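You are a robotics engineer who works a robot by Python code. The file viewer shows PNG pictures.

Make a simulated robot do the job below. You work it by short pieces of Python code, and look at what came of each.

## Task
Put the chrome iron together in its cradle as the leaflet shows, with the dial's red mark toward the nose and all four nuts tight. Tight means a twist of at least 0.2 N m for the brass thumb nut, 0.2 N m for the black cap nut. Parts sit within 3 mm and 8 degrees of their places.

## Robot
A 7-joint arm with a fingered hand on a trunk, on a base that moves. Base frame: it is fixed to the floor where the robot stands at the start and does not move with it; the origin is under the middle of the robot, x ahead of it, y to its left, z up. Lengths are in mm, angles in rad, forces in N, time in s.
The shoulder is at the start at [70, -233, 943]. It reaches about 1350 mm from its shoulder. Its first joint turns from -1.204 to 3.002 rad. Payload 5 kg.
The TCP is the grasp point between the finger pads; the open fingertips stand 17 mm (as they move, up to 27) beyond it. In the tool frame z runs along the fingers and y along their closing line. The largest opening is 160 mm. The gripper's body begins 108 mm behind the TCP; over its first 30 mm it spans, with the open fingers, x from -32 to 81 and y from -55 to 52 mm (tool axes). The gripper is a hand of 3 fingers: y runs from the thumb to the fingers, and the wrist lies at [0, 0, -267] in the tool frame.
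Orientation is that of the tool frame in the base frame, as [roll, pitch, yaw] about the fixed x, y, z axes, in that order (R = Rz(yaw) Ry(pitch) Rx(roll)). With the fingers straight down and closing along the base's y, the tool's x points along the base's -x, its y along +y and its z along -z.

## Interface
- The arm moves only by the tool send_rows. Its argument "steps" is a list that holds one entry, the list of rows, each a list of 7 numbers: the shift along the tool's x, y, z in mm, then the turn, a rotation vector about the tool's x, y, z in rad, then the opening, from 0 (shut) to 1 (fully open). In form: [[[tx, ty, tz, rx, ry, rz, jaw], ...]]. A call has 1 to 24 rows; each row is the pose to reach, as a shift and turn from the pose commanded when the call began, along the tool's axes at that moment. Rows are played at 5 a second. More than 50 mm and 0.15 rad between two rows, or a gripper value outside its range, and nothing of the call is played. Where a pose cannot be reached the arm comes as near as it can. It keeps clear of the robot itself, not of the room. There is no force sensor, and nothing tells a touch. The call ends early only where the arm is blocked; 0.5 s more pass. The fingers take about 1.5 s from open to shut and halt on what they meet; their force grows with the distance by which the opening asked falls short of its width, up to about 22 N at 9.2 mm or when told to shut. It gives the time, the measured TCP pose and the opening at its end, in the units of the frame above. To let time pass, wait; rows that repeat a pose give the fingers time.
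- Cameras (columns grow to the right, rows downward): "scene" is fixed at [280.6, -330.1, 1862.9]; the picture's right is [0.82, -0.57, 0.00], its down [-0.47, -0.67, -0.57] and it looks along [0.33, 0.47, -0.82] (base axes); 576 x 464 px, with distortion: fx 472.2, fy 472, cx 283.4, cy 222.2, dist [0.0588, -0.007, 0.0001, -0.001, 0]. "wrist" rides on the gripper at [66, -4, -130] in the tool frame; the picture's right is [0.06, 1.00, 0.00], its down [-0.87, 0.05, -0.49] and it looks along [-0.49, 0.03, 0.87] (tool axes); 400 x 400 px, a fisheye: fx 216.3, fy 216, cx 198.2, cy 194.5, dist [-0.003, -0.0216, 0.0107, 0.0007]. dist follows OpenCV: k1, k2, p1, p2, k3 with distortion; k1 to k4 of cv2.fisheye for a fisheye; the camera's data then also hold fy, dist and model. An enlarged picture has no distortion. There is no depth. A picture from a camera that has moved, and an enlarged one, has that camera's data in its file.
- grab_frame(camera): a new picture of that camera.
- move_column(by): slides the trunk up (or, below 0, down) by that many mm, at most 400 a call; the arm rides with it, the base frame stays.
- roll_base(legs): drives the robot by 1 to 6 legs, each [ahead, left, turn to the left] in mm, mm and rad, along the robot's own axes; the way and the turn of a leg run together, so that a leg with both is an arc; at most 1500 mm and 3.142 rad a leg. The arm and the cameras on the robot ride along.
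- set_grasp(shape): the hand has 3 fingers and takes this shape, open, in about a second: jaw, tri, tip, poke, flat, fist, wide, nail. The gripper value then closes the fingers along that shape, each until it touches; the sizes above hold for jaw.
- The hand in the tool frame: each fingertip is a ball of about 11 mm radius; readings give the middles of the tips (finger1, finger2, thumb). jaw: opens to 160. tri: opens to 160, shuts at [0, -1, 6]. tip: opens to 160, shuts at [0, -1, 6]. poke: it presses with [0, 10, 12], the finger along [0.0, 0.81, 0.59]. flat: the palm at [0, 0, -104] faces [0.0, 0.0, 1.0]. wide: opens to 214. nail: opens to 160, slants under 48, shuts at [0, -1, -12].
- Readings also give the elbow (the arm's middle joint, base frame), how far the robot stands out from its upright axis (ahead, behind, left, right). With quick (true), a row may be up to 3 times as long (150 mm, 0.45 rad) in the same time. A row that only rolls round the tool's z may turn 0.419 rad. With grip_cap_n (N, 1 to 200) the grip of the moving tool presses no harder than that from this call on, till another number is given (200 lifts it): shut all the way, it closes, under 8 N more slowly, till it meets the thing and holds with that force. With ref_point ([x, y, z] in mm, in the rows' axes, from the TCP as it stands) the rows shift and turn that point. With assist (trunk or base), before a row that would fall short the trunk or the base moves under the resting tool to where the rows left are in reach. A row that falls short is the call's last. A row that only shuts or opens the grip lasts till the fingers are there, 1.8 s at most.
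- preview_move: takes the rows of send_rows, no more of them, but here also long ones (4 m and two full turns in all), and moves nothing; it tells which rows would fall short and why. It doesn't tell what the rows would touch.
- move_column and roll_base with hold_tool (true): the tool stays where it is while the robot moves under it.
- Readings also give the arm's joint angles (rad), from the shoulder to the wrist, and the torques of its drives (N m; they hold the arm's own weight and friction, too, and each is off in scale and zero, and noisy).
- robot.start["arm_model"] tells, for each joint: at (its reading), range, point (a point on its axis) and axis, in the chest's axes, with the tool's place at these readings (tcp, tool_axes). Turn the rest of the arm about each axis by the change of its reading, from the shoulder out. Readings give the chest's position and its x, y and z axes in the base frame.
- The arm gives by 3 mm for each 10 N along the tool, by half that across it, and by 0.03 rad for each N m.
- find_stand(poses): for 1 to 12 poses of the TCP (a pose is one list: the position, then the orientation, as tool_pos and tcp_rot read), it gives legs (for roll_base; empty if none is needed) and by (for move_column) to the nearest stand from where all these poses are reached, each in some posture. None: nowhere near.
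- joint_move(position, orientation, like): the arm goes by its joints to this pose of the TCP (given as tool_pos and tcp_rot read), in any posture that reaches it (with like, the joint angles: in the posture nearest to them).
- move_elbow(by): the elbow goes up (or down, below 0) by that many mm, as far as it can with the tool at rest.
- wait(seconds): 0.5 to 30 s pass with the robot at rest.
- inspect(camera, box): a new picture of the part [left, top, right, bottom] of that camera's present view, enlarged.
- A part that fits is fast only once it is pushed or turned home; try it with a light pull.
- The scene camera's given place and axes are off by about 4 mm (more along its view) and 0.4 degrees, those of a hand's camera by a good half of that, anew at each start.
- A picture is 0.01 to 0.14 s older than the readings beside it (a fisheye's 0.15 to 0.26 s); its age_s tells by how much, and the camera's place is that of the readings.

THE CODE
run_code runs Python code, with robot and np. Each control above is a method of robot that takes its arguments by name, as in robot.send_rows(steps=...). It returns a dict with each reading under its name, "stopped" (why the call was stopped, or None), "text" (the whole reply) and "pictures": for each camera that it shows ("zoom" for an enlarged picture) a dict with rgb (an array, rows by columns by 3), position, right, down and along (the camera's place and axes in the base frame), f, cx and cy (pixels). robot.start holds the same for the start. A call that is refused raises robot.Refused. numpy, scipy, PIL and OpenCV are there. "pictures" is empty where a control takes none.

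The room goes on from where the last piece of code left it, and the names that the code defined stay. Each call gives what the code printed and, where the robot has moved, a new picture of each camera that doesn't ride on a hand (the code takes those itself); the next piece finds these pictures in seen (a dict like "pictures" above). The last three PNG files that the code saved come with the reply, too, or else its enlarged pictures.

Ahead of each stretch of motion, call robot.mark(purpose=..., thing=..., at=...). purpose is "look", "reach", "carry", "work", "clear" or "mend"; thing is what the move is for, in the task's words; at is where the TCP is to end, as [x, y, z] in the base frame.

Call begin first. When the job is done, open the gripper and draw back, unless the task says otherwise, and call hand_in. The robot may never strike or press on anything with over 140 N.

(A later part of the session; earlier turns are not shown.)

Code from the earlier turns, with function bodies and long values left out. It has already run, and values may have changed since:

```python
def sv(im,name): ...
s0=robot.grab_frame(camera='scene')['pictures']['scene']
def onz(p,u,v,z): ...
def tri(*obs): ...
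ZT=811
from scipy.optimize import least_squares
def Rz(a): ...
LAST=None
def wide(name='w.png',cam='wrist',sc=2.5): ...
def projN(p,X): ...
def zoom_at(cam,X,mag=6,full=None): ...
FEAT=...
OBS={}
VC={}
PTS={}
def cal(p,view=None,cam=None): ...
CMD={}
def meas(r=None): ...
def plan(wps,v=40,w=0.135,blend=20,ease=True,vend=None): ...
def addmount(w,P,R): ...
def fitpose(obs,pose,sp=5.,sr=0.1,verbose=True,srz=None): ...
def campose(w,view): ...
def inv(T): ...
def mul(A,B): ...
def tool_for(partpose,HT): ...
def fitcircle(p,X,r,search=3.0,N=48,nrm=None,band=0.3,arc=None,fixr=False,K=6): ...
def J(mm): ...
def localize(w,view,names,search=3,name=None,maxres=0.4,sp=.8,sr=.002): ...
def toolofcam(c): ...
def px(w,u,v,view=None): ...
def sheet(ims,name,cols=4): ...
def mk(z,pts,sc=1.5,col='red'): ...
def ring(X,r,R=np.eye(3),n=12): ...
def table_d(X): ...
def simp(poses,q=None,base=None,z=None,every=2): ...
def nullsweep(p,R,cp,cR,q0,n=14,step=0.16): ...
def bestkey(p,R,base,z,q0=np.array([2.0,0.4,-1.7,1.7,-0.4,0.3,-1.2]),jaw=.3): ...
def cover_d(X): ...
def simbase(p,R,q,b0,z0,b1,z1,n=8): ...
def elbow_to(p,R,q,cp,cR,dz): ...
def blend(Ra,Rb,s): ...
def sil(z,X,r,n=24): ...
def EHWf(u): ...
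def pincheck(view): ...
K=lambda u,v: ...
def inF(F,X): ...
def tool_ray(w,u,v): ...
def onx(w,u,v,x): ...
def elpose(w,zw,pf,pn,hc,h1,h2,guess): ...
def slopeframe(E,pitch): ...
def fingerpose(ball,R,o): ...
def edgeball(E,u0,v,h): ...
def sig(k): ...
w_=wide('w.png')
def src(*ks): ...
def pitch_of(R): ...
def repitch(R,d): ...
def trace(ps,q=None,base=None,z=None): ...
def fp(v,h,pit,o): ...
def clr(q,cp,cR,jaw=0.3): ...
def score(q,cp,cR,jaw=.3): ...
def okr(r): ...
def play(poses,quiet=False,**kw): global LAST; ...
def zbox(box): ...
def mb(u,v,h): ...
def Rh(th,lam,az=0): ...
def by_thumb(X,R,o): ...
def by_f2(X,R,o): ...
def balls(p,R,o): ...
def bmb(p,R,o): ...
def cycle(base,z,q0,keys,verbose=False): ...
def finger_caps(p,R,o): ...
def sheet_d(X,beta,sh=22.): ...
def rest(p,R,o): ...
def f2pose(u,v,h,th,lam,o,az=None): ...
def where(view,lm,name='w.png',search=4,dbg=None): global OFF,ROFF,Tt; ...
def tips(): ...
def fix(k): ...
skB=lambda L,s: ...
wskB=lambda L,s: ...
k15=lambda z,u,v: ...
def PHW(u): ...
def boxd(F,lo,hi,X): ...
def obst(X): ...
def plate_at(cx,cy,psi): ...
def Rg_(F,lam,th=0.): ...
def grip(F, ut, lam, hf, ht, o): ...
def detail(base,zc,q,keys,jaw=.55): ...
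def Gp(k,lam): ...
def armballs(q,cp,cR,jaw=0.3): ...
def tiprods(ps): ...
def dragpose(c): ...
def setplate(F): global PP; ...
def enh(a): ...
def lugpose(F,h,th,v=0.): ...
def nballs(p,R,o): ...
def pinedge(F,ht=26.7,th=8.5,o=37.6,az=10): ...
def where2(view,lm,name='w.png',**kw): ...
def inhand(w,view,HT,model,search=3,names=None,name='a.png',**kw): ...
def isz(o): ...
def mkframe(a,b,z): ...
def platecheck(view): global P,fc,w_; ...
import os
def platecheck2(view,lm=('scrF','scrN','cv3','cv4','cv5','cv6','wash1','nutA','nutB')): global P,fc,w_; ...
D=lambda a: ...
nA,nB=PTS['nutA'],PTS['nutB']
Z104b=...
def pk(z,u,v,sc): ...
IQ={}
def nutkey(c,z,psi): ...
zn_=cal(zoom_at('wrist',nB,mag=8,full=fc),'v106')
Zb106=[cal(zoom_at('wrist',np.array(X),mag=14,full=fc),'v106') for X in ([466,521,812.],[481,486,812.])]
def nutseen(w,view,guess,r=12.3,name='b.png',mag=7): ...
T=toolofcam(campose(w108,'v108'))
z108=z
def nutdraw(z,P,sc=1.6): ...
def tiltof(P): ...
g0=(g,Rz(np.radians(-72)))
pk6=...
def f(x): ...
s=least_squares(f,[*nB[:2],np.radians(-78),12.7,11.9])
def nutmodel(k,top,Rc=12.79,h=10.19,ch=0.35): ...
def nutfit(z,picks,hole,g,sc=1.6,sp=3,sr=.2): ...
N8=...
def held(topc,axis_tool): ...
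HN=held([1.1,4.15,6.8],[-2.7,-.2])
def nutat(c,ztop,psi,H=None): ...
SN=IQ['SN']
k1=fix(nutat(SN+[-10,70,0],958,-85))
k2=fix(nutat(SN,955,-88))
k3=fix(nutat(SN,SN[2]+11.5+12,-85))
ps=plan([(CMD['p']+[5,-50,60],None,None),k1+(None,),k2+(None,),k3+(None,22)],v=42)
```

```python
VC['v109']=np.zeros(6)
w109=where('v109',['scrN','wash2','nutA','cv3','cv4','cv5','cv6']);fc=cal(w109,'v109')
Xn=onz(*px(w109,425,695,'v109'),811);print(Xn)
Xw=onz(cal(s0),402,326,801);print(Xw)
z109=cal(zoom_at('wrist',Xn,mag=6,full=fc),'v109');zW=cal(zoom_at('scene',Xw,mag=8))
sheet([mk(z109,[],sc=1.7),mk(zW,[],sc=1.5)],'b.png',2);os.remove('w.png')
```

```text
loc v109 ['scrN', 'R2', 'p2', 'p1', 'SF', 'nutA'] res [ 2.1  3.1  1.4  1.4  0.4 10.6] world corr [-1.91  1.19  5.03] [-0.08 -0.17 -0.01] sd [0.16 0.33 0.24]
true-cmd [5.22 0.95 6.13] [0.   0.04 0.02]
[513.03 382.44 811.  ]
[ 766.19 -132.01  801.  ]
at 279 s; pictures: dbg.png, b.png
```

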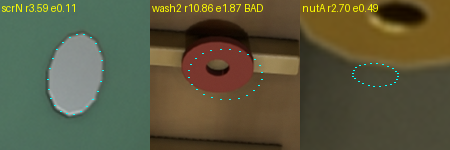

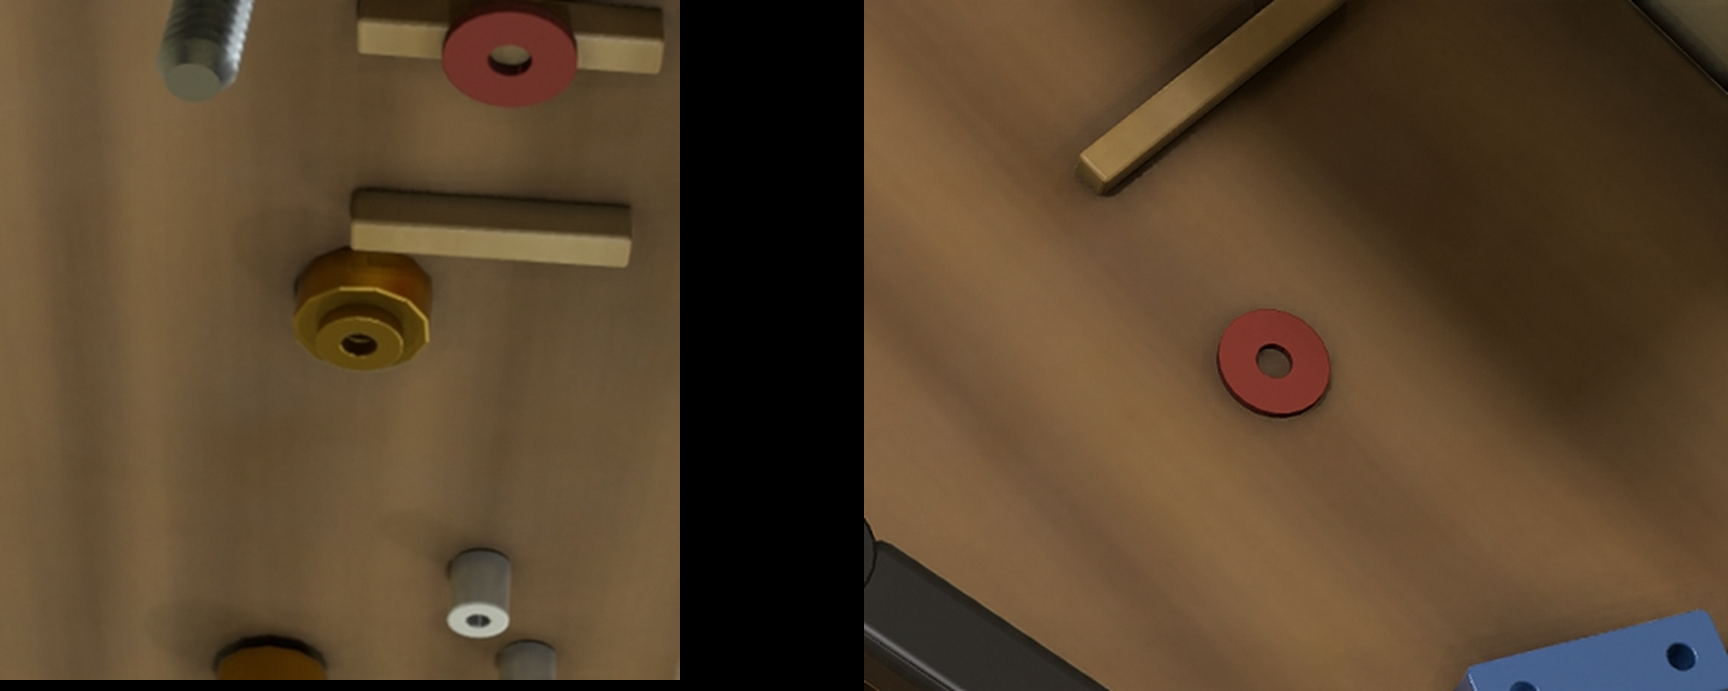

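```python
OBS.pop('v109',None)
OFF=meas()[0]-CMD['p']+[0,-1,-1];ROFF=np.eye(3);print(OFF)
robot.mark(purpose='reach',thing='brass thumb nut',at=[528,533,816])
GZ=ZT+15.8
k=fix(nutkey(nA,GZ+30,-75))
ps=plan([(CMD['p']+[-3,0,75],None,J(20)),(CMD['p']+[0,80,85],k[1],J(30)),(k[0]+[0,-25,40],k[1],J(42)),(k[0],k[1],J(42),22)],v=45)
simp(ps,every=0);print(tiprods(ps),len(ps))
play(ps+[ps[-1]]*2);print(LAST['fingertips'])
w110=wide('w.png');addmount(w110,*meas())
```

```text
[ 6.91  0.37 -0.09]
worst {'shelf': 97, 'wall': 248, 'rods': 27, 'table': 83, 'back': 285, 'cover': 217, 'm': 13}
14 13
t 282.4 pos [528.7, 531.7, 847.4] rot [-3.138, 0.001, -1.312] open 40.7 stopped None
  q [ 2.52 -0.12 -1.61  2.   -0.92  0.74  0.03] elbow [362.4, 137.4, 1348.2] base [77.7, 437.4, -0.497] chest z 897.5 shelf: 216.0 177.0 177.0
  err [ 7.71 -1.81  1.89] [ 0.11 -0.18 -0.17] {'shelf': 130, 'wall': 241, 'rods': 251, 'table': 86, 'back': 356, 'cover': 275}
[[15.6, 31.4, 7.5], [-15.1, 30.6, 6.6], [-0.2, -32.7, 5.2]]
at 282 s; pictures: scene, w.png
```

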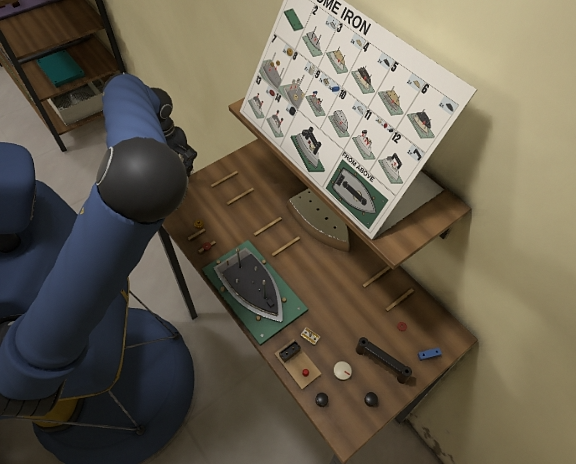

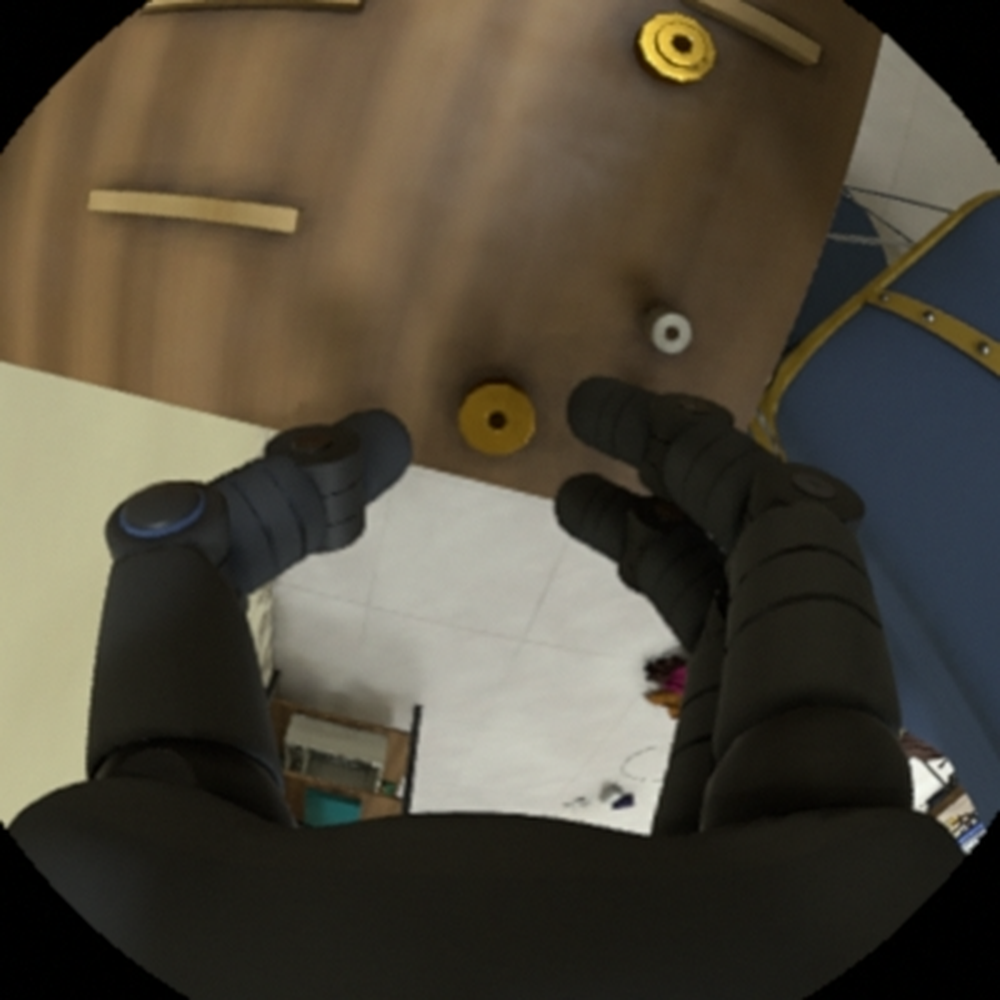

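```python
def circ(z,u,v,sc,zh,r,band=.15):
    X=onz(*pk(z,u,v,sc),zh);f=fitcircle(z,X,r,search=1.0,band=band);return (z,*f['uv']),f
o1=[circ(Z104b['b1'],1095-880,1104-880,1.1,815.6,6.5),circ(Zb106[0],251,250,1.3,815.6,6.5)]
o2=[circ(Z104b['b2'],1537-1320,1101-880,1.1,815.6,6.5),circ(Zb106[1],247,243,1.3,815.6,6.5)]
for n,o in (('b1',o1),('b2',o2)):
    X,e=tri(*[a for a,f in o]);print(n,X,e,[(round(f['r'],2),round(f['res'],2)) for a,f in o])
    PTS[n]=X;FEAT[n]=(X,6.5)
localize(w110,'v110',['b2'],search=4,maxres=.6,sp=2,sr=.002,name='dbg.png')
fc=cal(w110,'v110');z110=cal(zoom_at('wrist',nA,mag=8,full=fc),'v110')
Xi=onz(*px(w110,682,44,'v110'),811.6);zi110=cal(zoom_at('wrist',Xi,mag=7,full=fc),'v110');print(Xi)
sheet([nutdraw(z110,(nA,Rz(np.radians(-75))),2),mk(zi110,[],sc=2)],'b.png',2)
```

```text
b1 [467.66 520.47 811.79] [0.1, 0.1] [(np.float64(6.5), 0.3), (np.float64(6.31), 0.16)]
b2 [482.38 485.26 811.54] [0.09, 0.09] [(np.float64(6.49), 0.25), (np.float64(6.32), 0.21)]
loc v110 ['b2'] res [0.] world corr [-0.51 -1.44  0.05] [-0.01  0.    0.01] sd [0.73 0.66 1.85]
[514.34 394.76 811.6 ]
at 282 s; pictures: dbg.png, b.png
```

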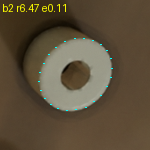

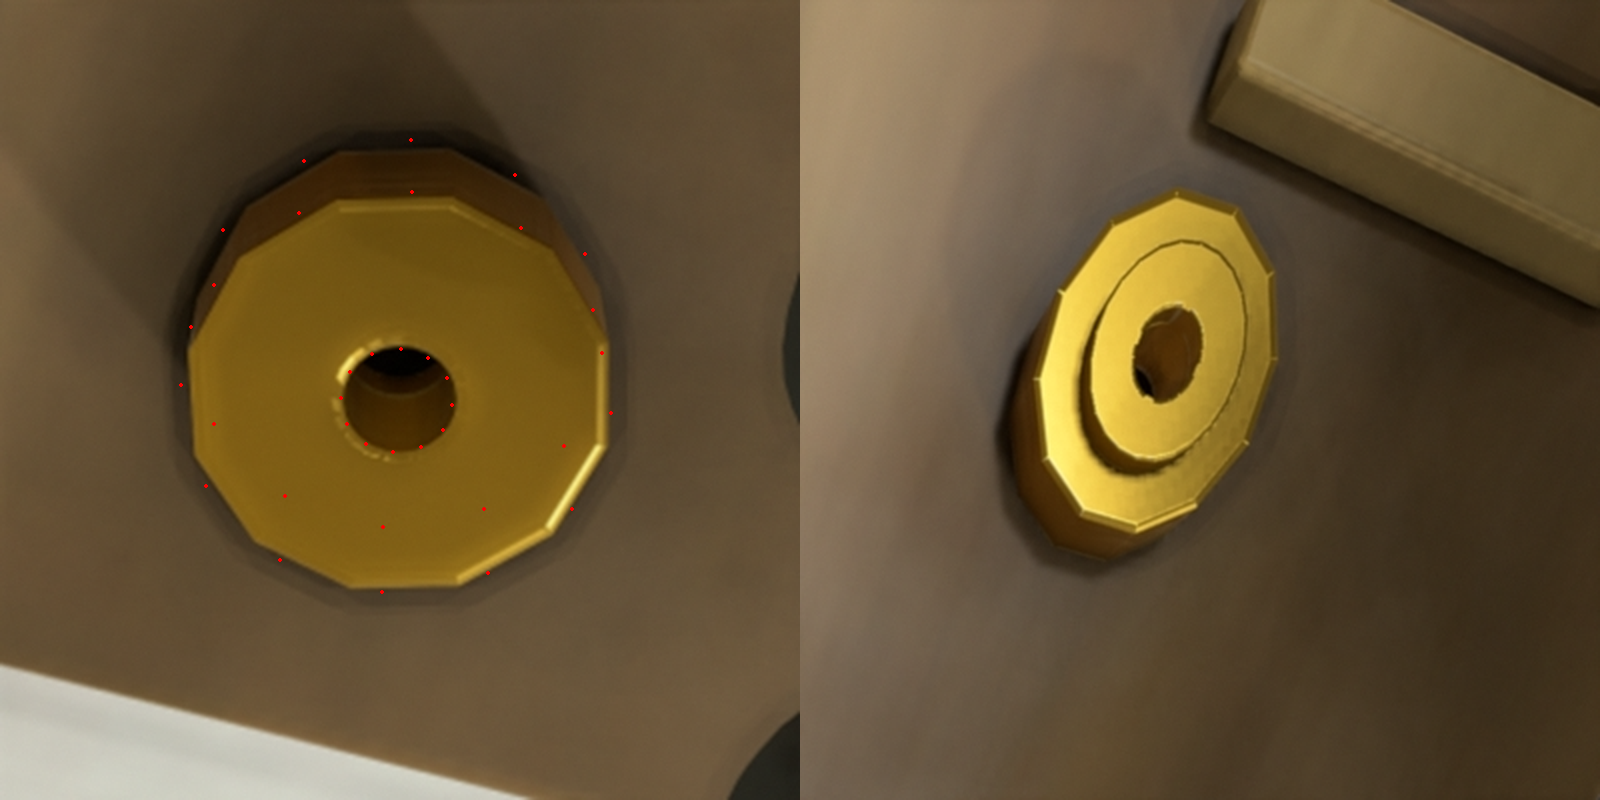

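```python
cs=[(451,197),(336,199),(238,256),(189,352),(195,456),(255,540),(352,587),(461,585),(555,531),(607,446),(607,343),(553,250)]
Np=nutfit(z110,[(k,1,u,v) for k,(u,v) in enumerate(cs)],None,(nA,Rz(np.radians(-88))),sc=2,sp=10,sr=1e-4)
Tt=toolofcam(campose(w110,'v110'));print(Np[0],Np[0]-nA,'tool',Tt[0],'in tool',Tt[1].T@(Np[0]-Tt[0]),'meas',meas()[0],'cmd',CMD['p'])
sv(nutdraw(z110,Np,2),'b.png')
```

```text
fit n 12 res [0.6 0.7 1.7 0.4 0.5 0.8 0.5 1.4 2.6 1.3 2.3 1.1] sd [0.04 0.11 0.28] [0.01 0.01 0.1 ]
[524.79 533.01 811.57] [-0.21 -0.09  0.1 ] tool [528.39 532.23 846.11] in tool [-1.64  3.4  34.53] meas [528.7 531.7 847.4] cmd [520.99 533.51 845.51]
at 282 s; pictures: b.png
```

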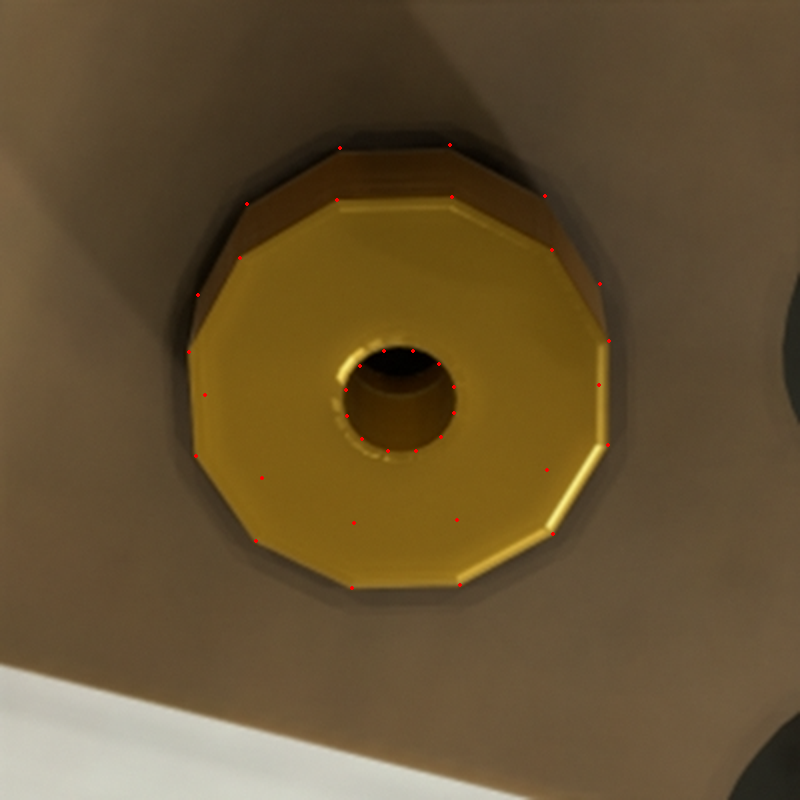

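```python
p=CMD['p']+Tt[1]@[-1.64,0.2,34.53-3.4]
ps=plan([(p+[0,0,9],None,J(36)),(p,None,J(31),4)],v=14)
play(ps+[ps[-1]],quiet=True)
R=CMD['R'];play([(p,R,J(24)),(p,R,J(17))]+[(p,R,J(12))]*4,grip_cap_n=8);print(LAST['fingertips'])
def nutview(view,g=(0,3.5,4),name='b.png',mag=7):
    global T,zN,wN
    wN=wide('w.png');os.remove('w.png');VC[view]=np.zeros(6);T=toolofcam(campose(wN,view));X=T[0]+T[1]@np.array(g,float)
    zN=cal(zoom_at('wrist',X,mag=mag,full=cal(wN,view)),view);sv(mk(zN,ring(X,12.5,n=24),sc=2),name);return zN
z111=nutview('v111');T111=T
```

```text
t 285.7 pos [526.4, 535.4, 817.6] rot [-3.138, 0.001, -1.31] open 19.8 stopped None
  q [ 2.48 -0.14 -1.63  2.02 -0.91  0.69  0.05] elbow [383.1, 139.2, 1336.3] base [77.7, 437.4, -0.497] chest z 897.6 shelf: 207.0 183.0 183.0
  err [5.93 0.3  3.22] [ 0.11 -0.18 -0.06] {'shelf': 136, 'wall': 242, 'rods': 248, 'table': 55, 'back': 362, 'cover': 262}
[[14.4, 19.1, 5.9], [-15.2, 19.4, 5.1], [0.1, -16.5, 3.1]]
at 286 s; pictures: scene, b.png
```

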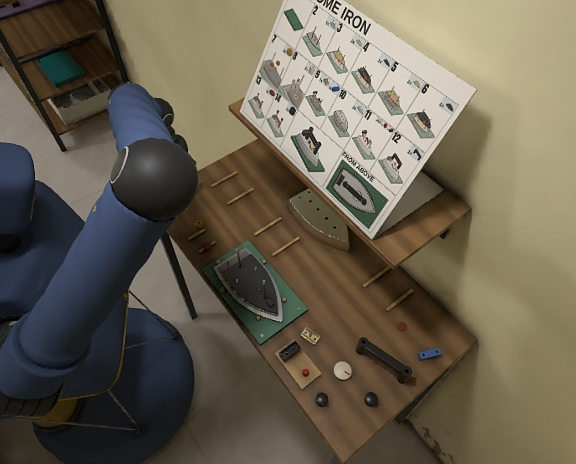

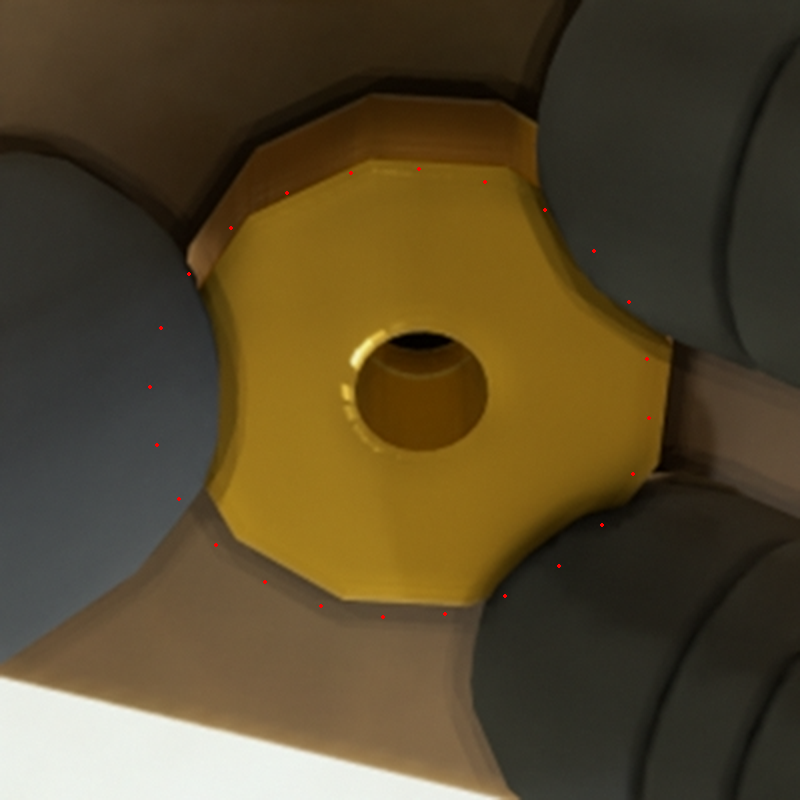

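```python
def intool(N,T): print('tilt',tiltof(N),'in tool',T[1].T@(N[0]-T[0]),'axis in tool',np.degrees(T[1].T@N[1][:,2])[:2])
def nutmodel(k,top,Rc=12.79,h=9.6,ch=0.35): a=np.radians(30*k);return np.array([Rc*np.cos(a),Rc*np.sin(a),-ch if top else -h+ch])
pks=[(0,1,511,168),(1,1,370,160),(2,1,250,213),(5,1,238,539),(6,1,343,600),(7,1,474,604),(9,1,660,467),(0,0,503,101),(1,0,370,94),(2,0,252,150)]
g=(T[0]+T[1]@[0,4,5],Rz(np.radians(-92)))
N=nutfit(z111,pks,None,g,sc=2,sp=10,sr=.2);intool(N,T)
N=nutfit(z111,pks,None,g,sc=2,sp=10,sr=1e-4);intool(N,T);N111=N
sv(nutdraw(z111,N,2),'b.png')
```

```text
fit n 10 res [2.2 1.4 3.1 1.3 1.1 3.8 3.2 1.5 1.3 3.7] sd [0.04 0.11 0.25] [0.28 0.29 0.12]
tilt [-0.47  0.06] in tool [0.17 4.68 4.52] axis in tool [-0.21  0.21]
fit n 10 res [2.9 1.  2.6 1.1 1.3 3.9 2.9 1.  1.7 4.2] sd [0.04 0.1  0.22] [0.01 0.01 0.09]
tilt [-0.  0.] in tool [0.14 4.66 4.59] axis in tool [-0.03 -0.23]
at 286 s; pictures: b.png
```

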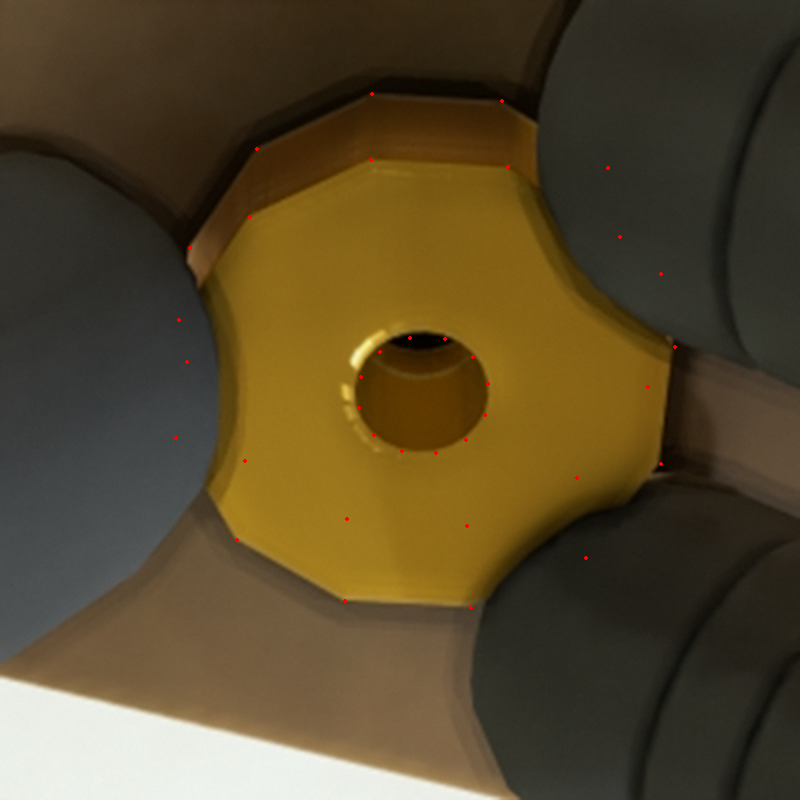

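```python
robot.mark(purpose='carry',thing='brass thumb nut',at=[503,173,850])
ps=plan([(CMD['p']+[0,-1,8],None,None,6),(CMD['p']+[2,-22,22],None,None,8)]);play(ps+[ps[-1]]*2);print(LAST['fingertips'])
z112=nutview('v112');HN=mul(inv(T111),N111);sv(nutdraw(z112,mul(T,HN),2),'b.png')
```

```text
t 287.6 pos [529.3, 512.2, 837.5] rot [3.139, -0.002, -1.306] open 19.5 stopped None
  q [ 2.5  -0.09 -1.64  2.03 -0.92  0.73  0.01] elbow [365.7, 123.2, 1345.5] base [77.7, 437.4, -0.497] chest z 899.0 shelf: 204.0 161.0 161.0
  err [ 6.83 -0.9   1.12] [-0.15  0.11  0.17] {'shelf': 115, 'wall': 241, 'rods': 228, 'table': 76, 'back': 356, 'cover': 257}
[[14.4, 19.1, 5.9], [-15.0, 16.8, 4.8], [-0.5, -17.9, 3.7]]
at 288 s; pictures: scene, b.png
```

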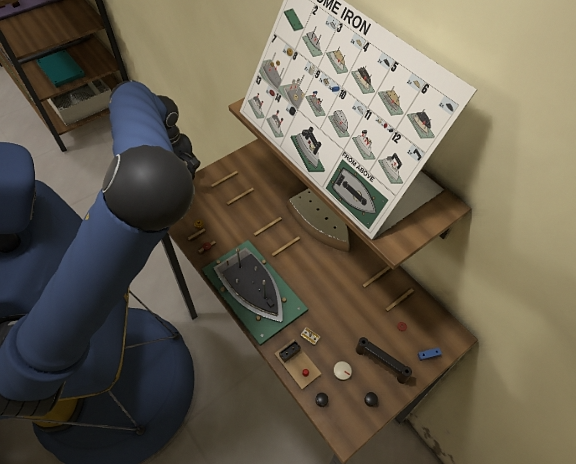

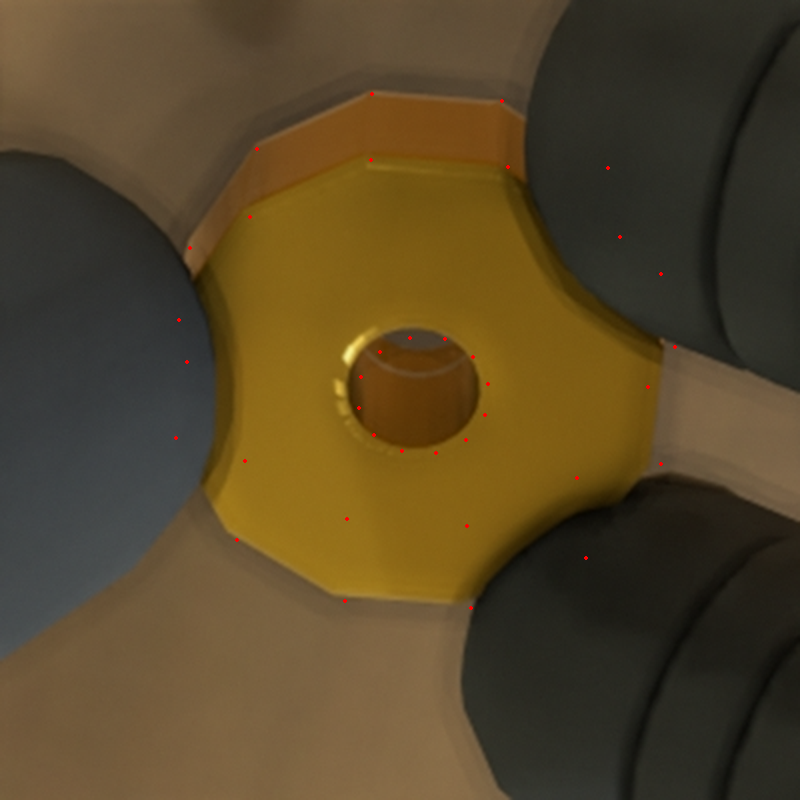

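```python
ps=plan([(CMD['p']+[18,-95,8],None,None,22)]);play(ps+[ps[-1]]*2);print(LAST['fingertips'])
z113=nutview('v113');sv(nutdraw(z113,mul(T,HN),2),'b.png')
fc=cal(wN,'v113');zi113=cal(zoom_at('wrist',Xi,mag=7,full=fc),'v113');sv(mk(zi113,[],sc=2),'a.png');w113=wN
```

```text
t 289.4 pos [547.8, 418.8, 847.4] rot [3.139, -0.002, -1.306] open 19.5 stopped None
  q [ 2.5   0.04 -1.73  2.08 -0.94  0.74 -0.13] elbow [335.1, 45.6, 1347.6] base [77.7, 437.4, -0.497] chest z 898.4 shelf: 173.0 106.0 106.0
  err [7.33 0.7  3.02] [-0.15  0.11  0.17] {'shelf': 59, 'wall': 227, 'rods': 146, 'table': 86, 'back': 345, 'cover': 182}
[[14.4, 19.1, 5.9], [-15.0, 16.8, 4.8], [-0.5, -17.9, 3.7]]
at 289 s; pictures: scene, b.png, a.png
```

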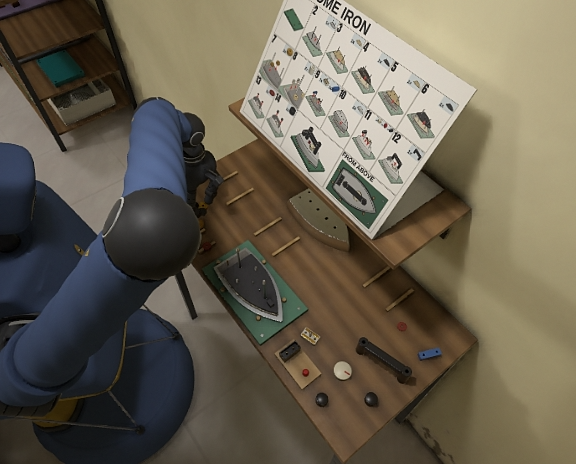

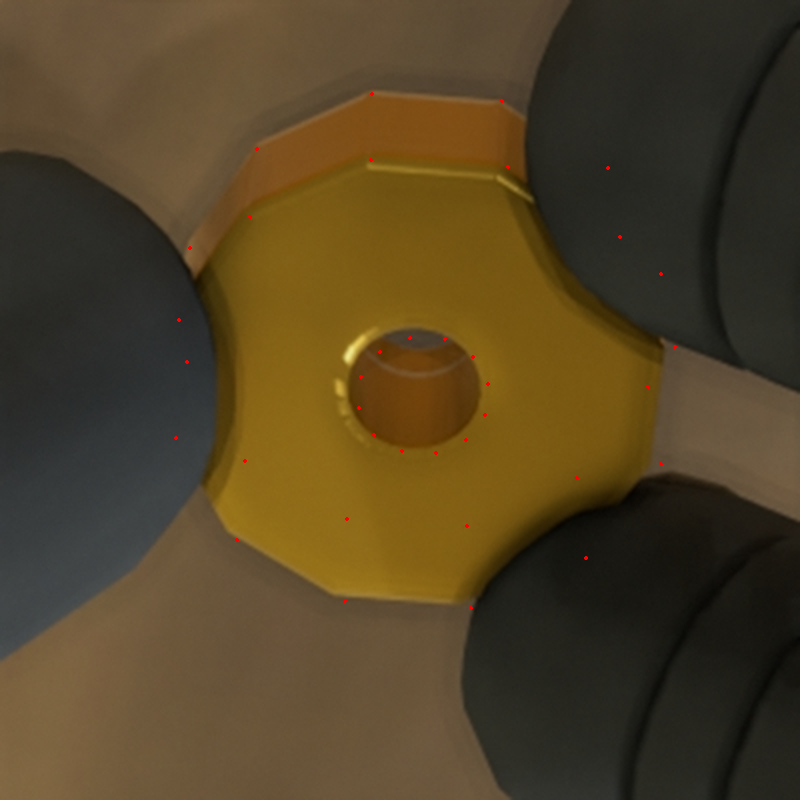

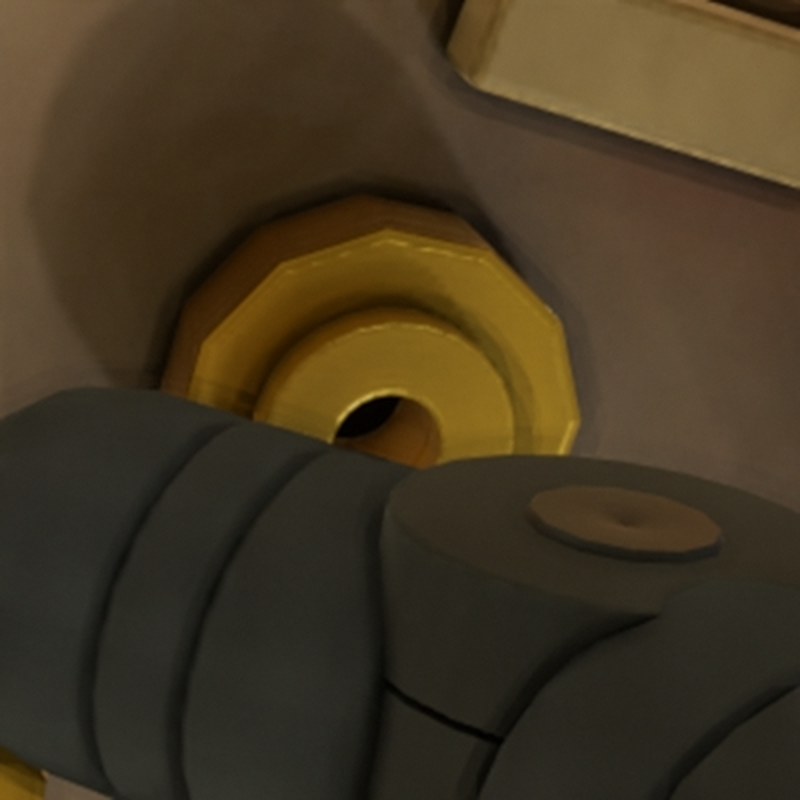

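```python
pks=[(0,1,503,168),(1,1,366,157),(2,1,246,208),(5,1,228,528),(6,1,333,594),(7,1,468,602),(9,1,651,468),(0,0,502,100),(1,0,372,91),(2,0,254,147)]
N=nutfit(z113,pks,None,mul(T,HN),sc=2,sp=np.array([3,3,.3]),sr=.2);intool(N,T);HN1=mul(inv(T),N)
HN=held(HN1[0],np.degrees(HN1[1][:2,2]))
k1=fix(nutat(SN+[0,75,0],955,-85));k2=fix(nutat(SN,952,-88));k3=fix(nutat(SN,SN[2]+11.5+10,-85))
ps=plan([(CMD['p']+[-18,-70,70],None,None),k1+(None,),k2+(None,),k3+(None,20)],v=36)
simp(ps,every=0);print(tiprods(ps),len(ps))
play(ps+[ps[-1]]*2);print(LAST['fingertips'])
w114=where('v114',['scrN','R2','p2','p1','SF','wash2','b1','b2'])
g=mul(Tt,HN);print('nut-stud',g[0]-SN,tiltof(g))
z114=cal(zoom_at('wrist',g[0],mag=7,full=cal(w114,'v114')),'v114');sv(nutdraw(z114,mul(Tt,HN1),2),'b.png')
```

```text
fit n 10 res [0.9 0.3 2.6 3.5 2.2 5.9 2.4 0.3 0.7 4.5] sd [0.03 0.08 0.19] [0.27 0.29 0.12]
tilt [1.6  1.11] in tool [0.02 4.31 5.1 ] axis in tool [-0.54 -1.76]
worst {'shelf': 68, 'wall': 247, 'rods': 16, 'table': 94, 'back': 283, 'cover': 189, 'm': 24}
16 14
t 292.7 pos [504.6, 171.6, 872.2] rot [-3.112, 0.009, -1.486] open 19.5 stopped None
  q [ 2.57  0.47 -1.92  2.25 -1.06  0.74 -0.32] elbow [177.5, -133.8, 1328.3] base [77.7, 437.4, -0.497] chest z 898.4 shelf: 239.0 168.0 167.0
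  err [ 6.84 -0.79  0.32] [-0.03  0.06 -0.14] {'shelf': 122, 'wall': 283, 'rods': 29, 'table': 113, 'back': 295, 'cover': 194}
[[14.4, 19.1, 5.9], [-15.0, 16.8, 4.8], [-0.5, -17.9, 3.7]]
loc v114 ['scrN', 'p2', 'p1', 'SF', 'wash2', 'b2'] res [0.2 0.2 0.8 3.5 0.3 0.2] world corr [-1.93  1.5  -1.28] [ 0.18 -0.2   0.11] sd [0.48 0.15 0.12]
true-cmd [ 5.64 -1.06 -0.03] [-0.01 -0.22 -0.04]
nut-stud [-1.25 -1.42 21.54] [-0.22  0.01]
at 293 s; pictures: scene, w.png, dbg.png, b.png
```

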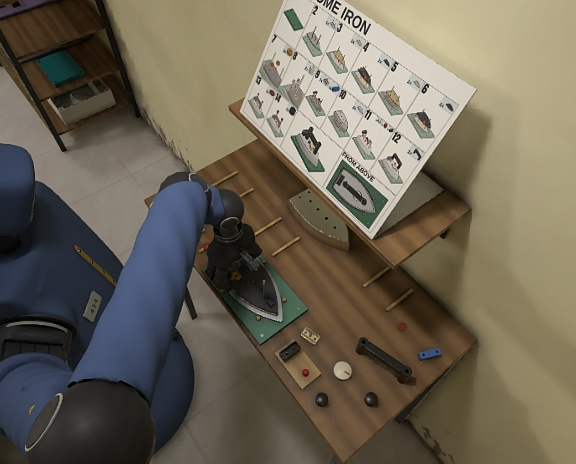

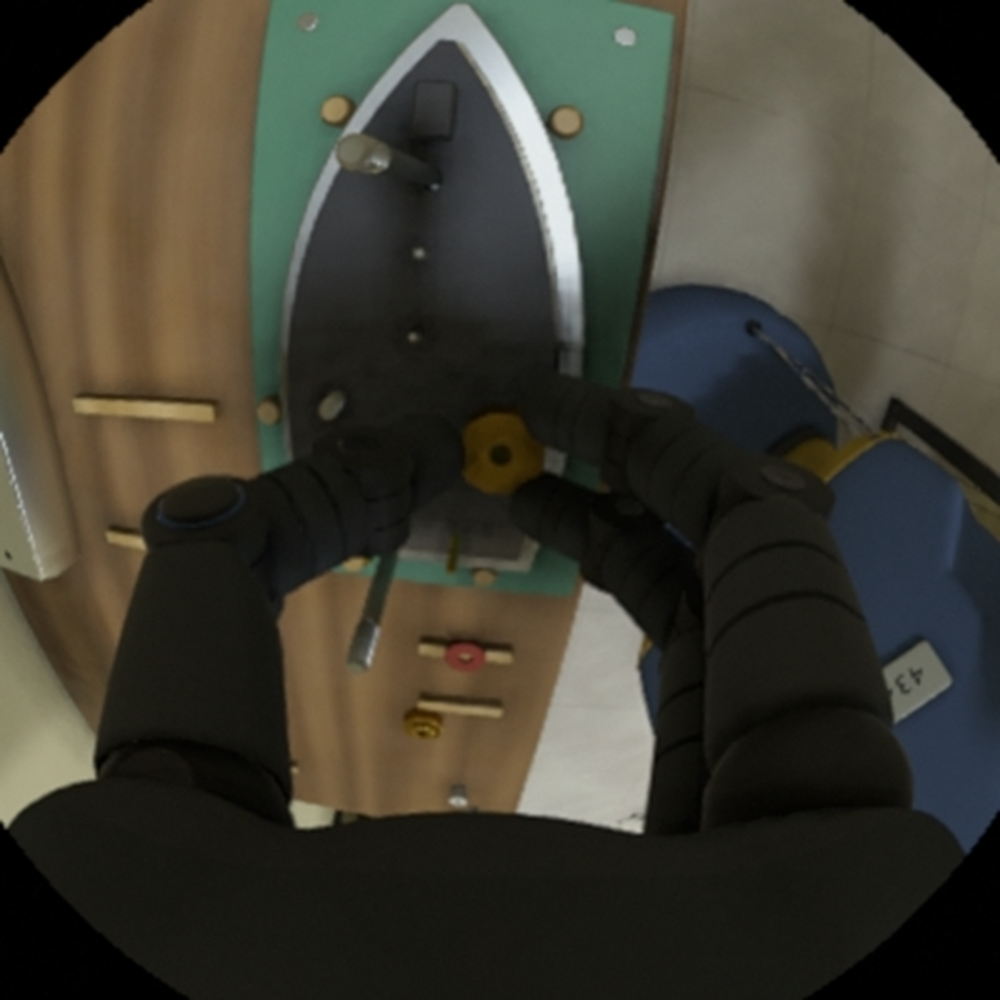

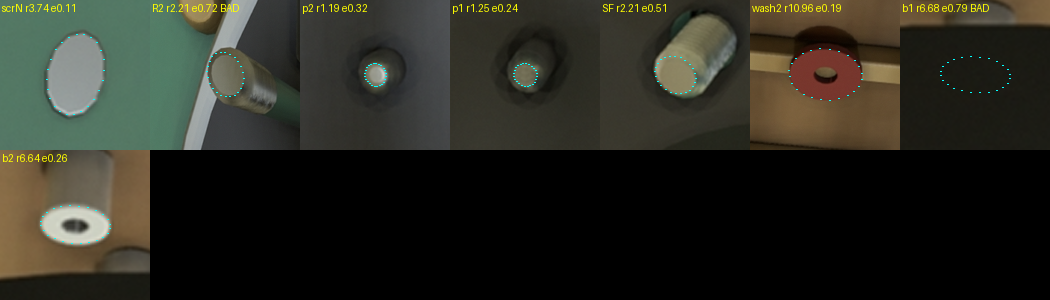

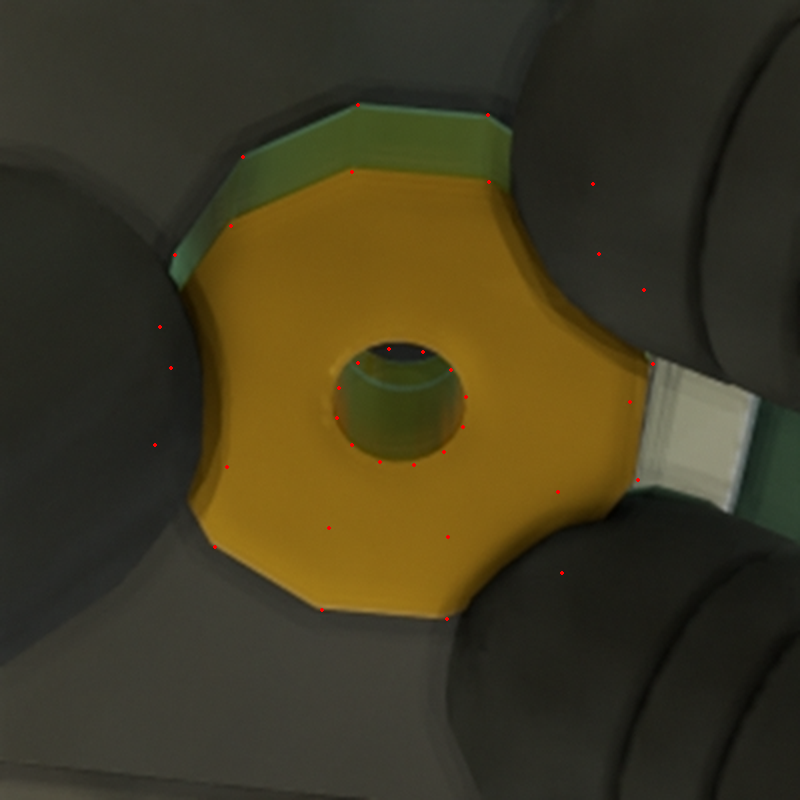

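```python
p=CMD['p']+[1.25,1.3,-7.5]
ps=plan([(p,None,None)],v=5);play(ps+[ps[-1]]*2)
def nutcheck(view,S,lm=('scrN','scrF','p2','p1','SF','wash2','b2','R2')):
    global w_,g
    w_=where(view,list(lm));os.remove('w.png')
    g=mul(Tt,HN);print('nut-stud',g[0]-S,tiltof(g))
    z=cal(zoom_at('wrist',g[0],mag=7,full=cal(w_,view)),view);zs=cal(zoom_at('scene',g[0]-[0,0,8],mag=22))
    sheet([nutdraw(z,mul(Tt,HN1),1.8),mk(zs,[mul(Tt,HN1)[0]+mul(Tt,HN1)[1]@nutmodel(k,t) for k in range(12) for t in (0,1)]+ring(g[0],3.3),sc=1.5)],'b.png',2)
nutcheck('v115',SN)
```

```text
t 293.8 pos [505.8, 171.9, 865.8] rot [-3.112, 0.009, -1.486] open 19.5 stopped None
  q [ 2.57  0.46 -1.93  2.26 -1.05  0.72 -0.31] elbow [185.0, -134.1, 1326.1] base [77.7, 437.4, -0.497] chest z 898.0 shelf: 236.0 166.0 166.0
  err [ 6.79 -1.79  1.42] [-0.03  0.06 -0.14] {'shelf': 120, 'wall': 282, 'rods': 28, 'table': 104, 'back': 296, 'cover': 188}
loc v115 ['scrN', 'scrF', 'p2', 'p1', 'wash2', 'b2', 'R2'] res [ 5.2  2.1  3.9  4.4  1.2  0.6 50.4] world corr [-5.2  -1.54 -0.86] [ 0.26 -1.72  0.17] sd [0.3  0.21 0.16]
true-cmd [ 5.14 -0.86 -0.88] [ 0.27 -1.63 -0.07]
nut-stud [-0.37  0.11 13.09] [-1.63 -0.27]
at 294 s; pictures: scene, dbg.png, b.png
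```

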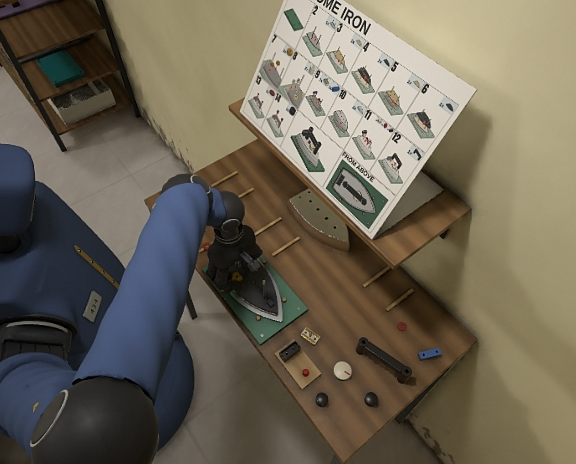

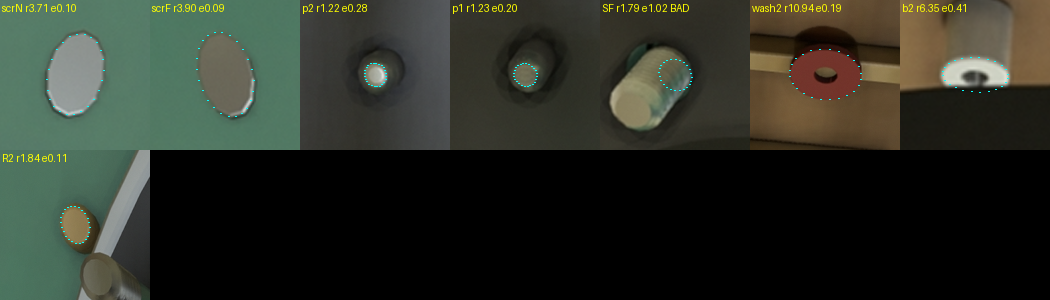

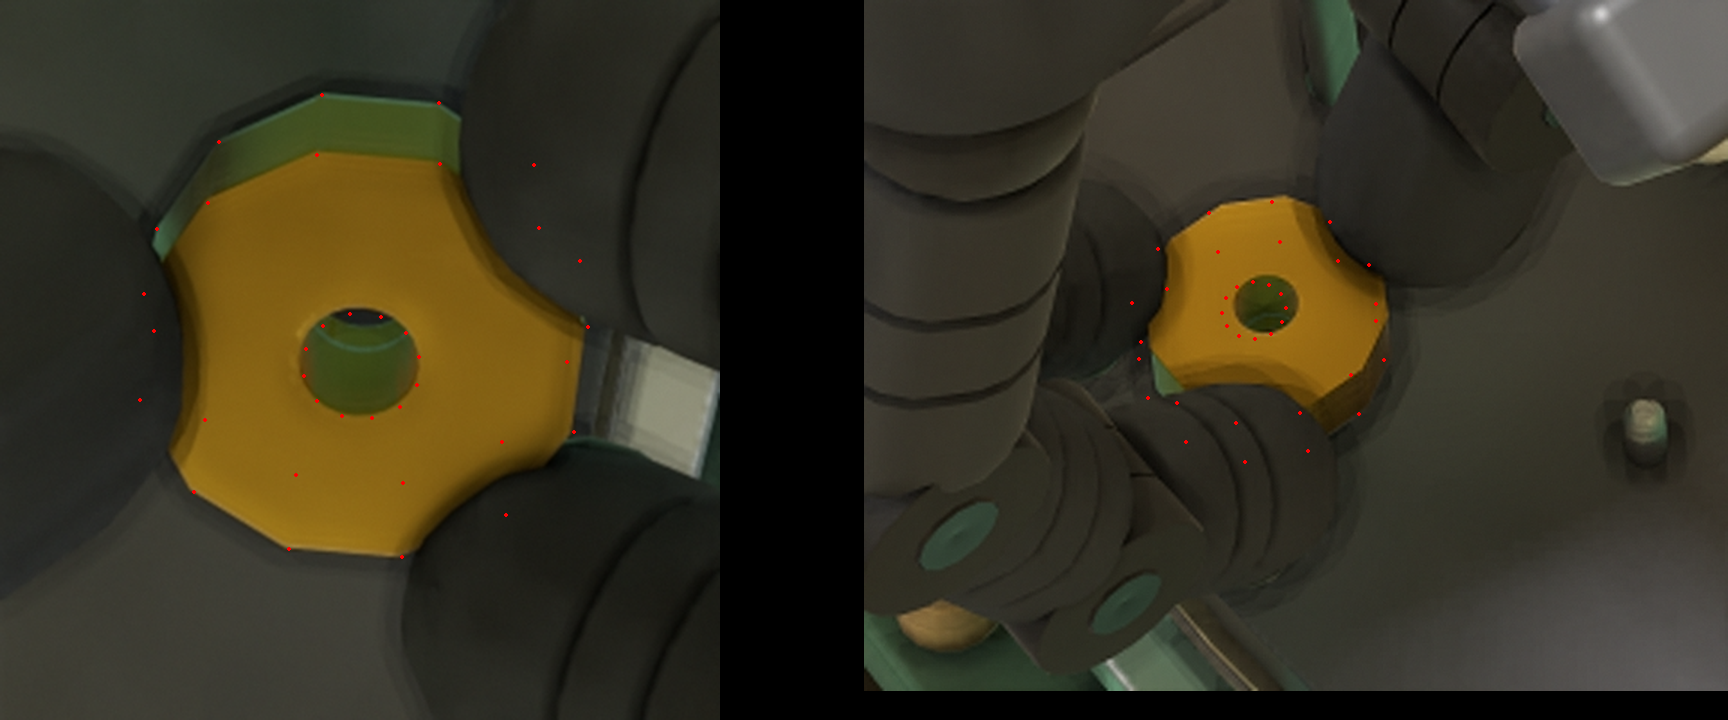

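```python
def reloc(w,view,lm,search=2.5,**kw):
    global OFF,ROFF,Tt
    OBS.pop(view,None);localize(w,view,list(lm),search=search,maxres=.5,sp=3,sr=.004,name='dbg.png')
    Tt=toolofcam(campose(w,view));OFF=Tt[0]-CMD['p'];ROFF=Tt[1]@CMD['R'].T
VC['v115']=VC['v114'].copy()
reloc(w_,'v115',['scrN','scrF','p2','p1','SF','wash2'],search=2)
g=mul(Tt,HN);print('nut-stud',g[0]-SN,tiltof(g))
def scenehole(X,r=3.25,search=2.5):
    zs=cal(zoom_at('scene',X,mag=22));f=fitcircle(zs,X,r,search=search,band=.2);return onz(zs,*f['uv'],X[2]),f['r'],f['res']
X,r_,e_=scenehole(g[0]);print('scene',X-SN,r_,e_)
```

```text
loc v115 ['scrN', 'p2', 'p1', 'wash2'] res [0.4 0.3 0.1 0.1] world corr [-0.45 -1.04  0.32] [ 0.01 -0.12  0.13] sd [0.48 0.18 0.13]
nut-stud [ 0.67  0.03 14.21] [-0.03 -0.02]
scene [ 0.8  -0.54 14.21] 3.351760959350346 0.15795656497080088
at 294 s; pictures: dbg.png
```

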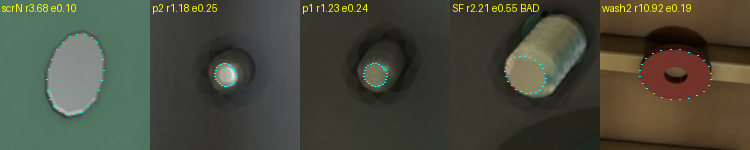

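```python
p=CMD['p']+[-0.6,0.2,0]
play([(p+[0,0,-d],CMD['R'],J(12)) for d in (0.7,2,3.5,5,6.5,7.5,7.5,7.5)]);print(LAST['fingertips'])
def nutcheck(view,S,lm=('scrN','scrF','p2','p1','SF','wash2'),prev=None):
    global w_,g,zN
    w_=wide('w.png');os.remove('w.png');VC[view]=np.zeros(6)
    reloc(w_,view,lm,search=3);os.remove('dbg.png')
    g=mul(Tt,HN);print('pred nut-stud',g[0]-S,tiltof(g))
    zN=cal(zoom_at('wrist',g[0],mag=7,full=cal(w_,view)),view);zs=cal(zoom_at('scene',g[0]-[0,0,8],mag=22))
    sheet([nutdraw(zN,mul(Tt,HN1),2),mk(zs,[mul(Tt,HN1)[0]+mul(Tt,HN1)[1]@nutmodel(k,t) for k in range(12) for t in (0,1)]+ring(g[0],3.3),sc=1.7)],'b.png',2)
nutcheck('v116',SN)
```

```text
t 295.5 pos [503.6, 174.1, 859.4] rot [-3.112, 0.009, -1.486] open 18.9 stopped None
  q [ 2.56  0.46 -1.92  2.27 -1.04  0.71 -0.3 ] elbow [185.9, -135.5, 1323.6] base [77.7, 437.4, -0.497] chest z 898.0 shelf: 237.0 169.0 169.0
  err [5.19 0.21 2.52] [-0.03  0.06 -0.14] {'shelf': 123, 'wall': 284, 'rods': 25, 'table': 99, 'back': 297, 'cover': 186}
[[15.0, 18.5, 4.7], [-15.7, 15.5, 4.8], [0.1, -17.6, 2.6]]
loc v116 ['scrN', 'p2', 'p1', 'wash2'] res [0.2 0.1 0.1 0.1] world corr [1.24 1.03 0.13] [-0.03  0.14  0.2 ] sd [0.47 0.16 0.12]
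pred nut-stud [-1.19  2.02  7.69] [0.22 0.05]
at 296 s; pictures: scene, b.png
```

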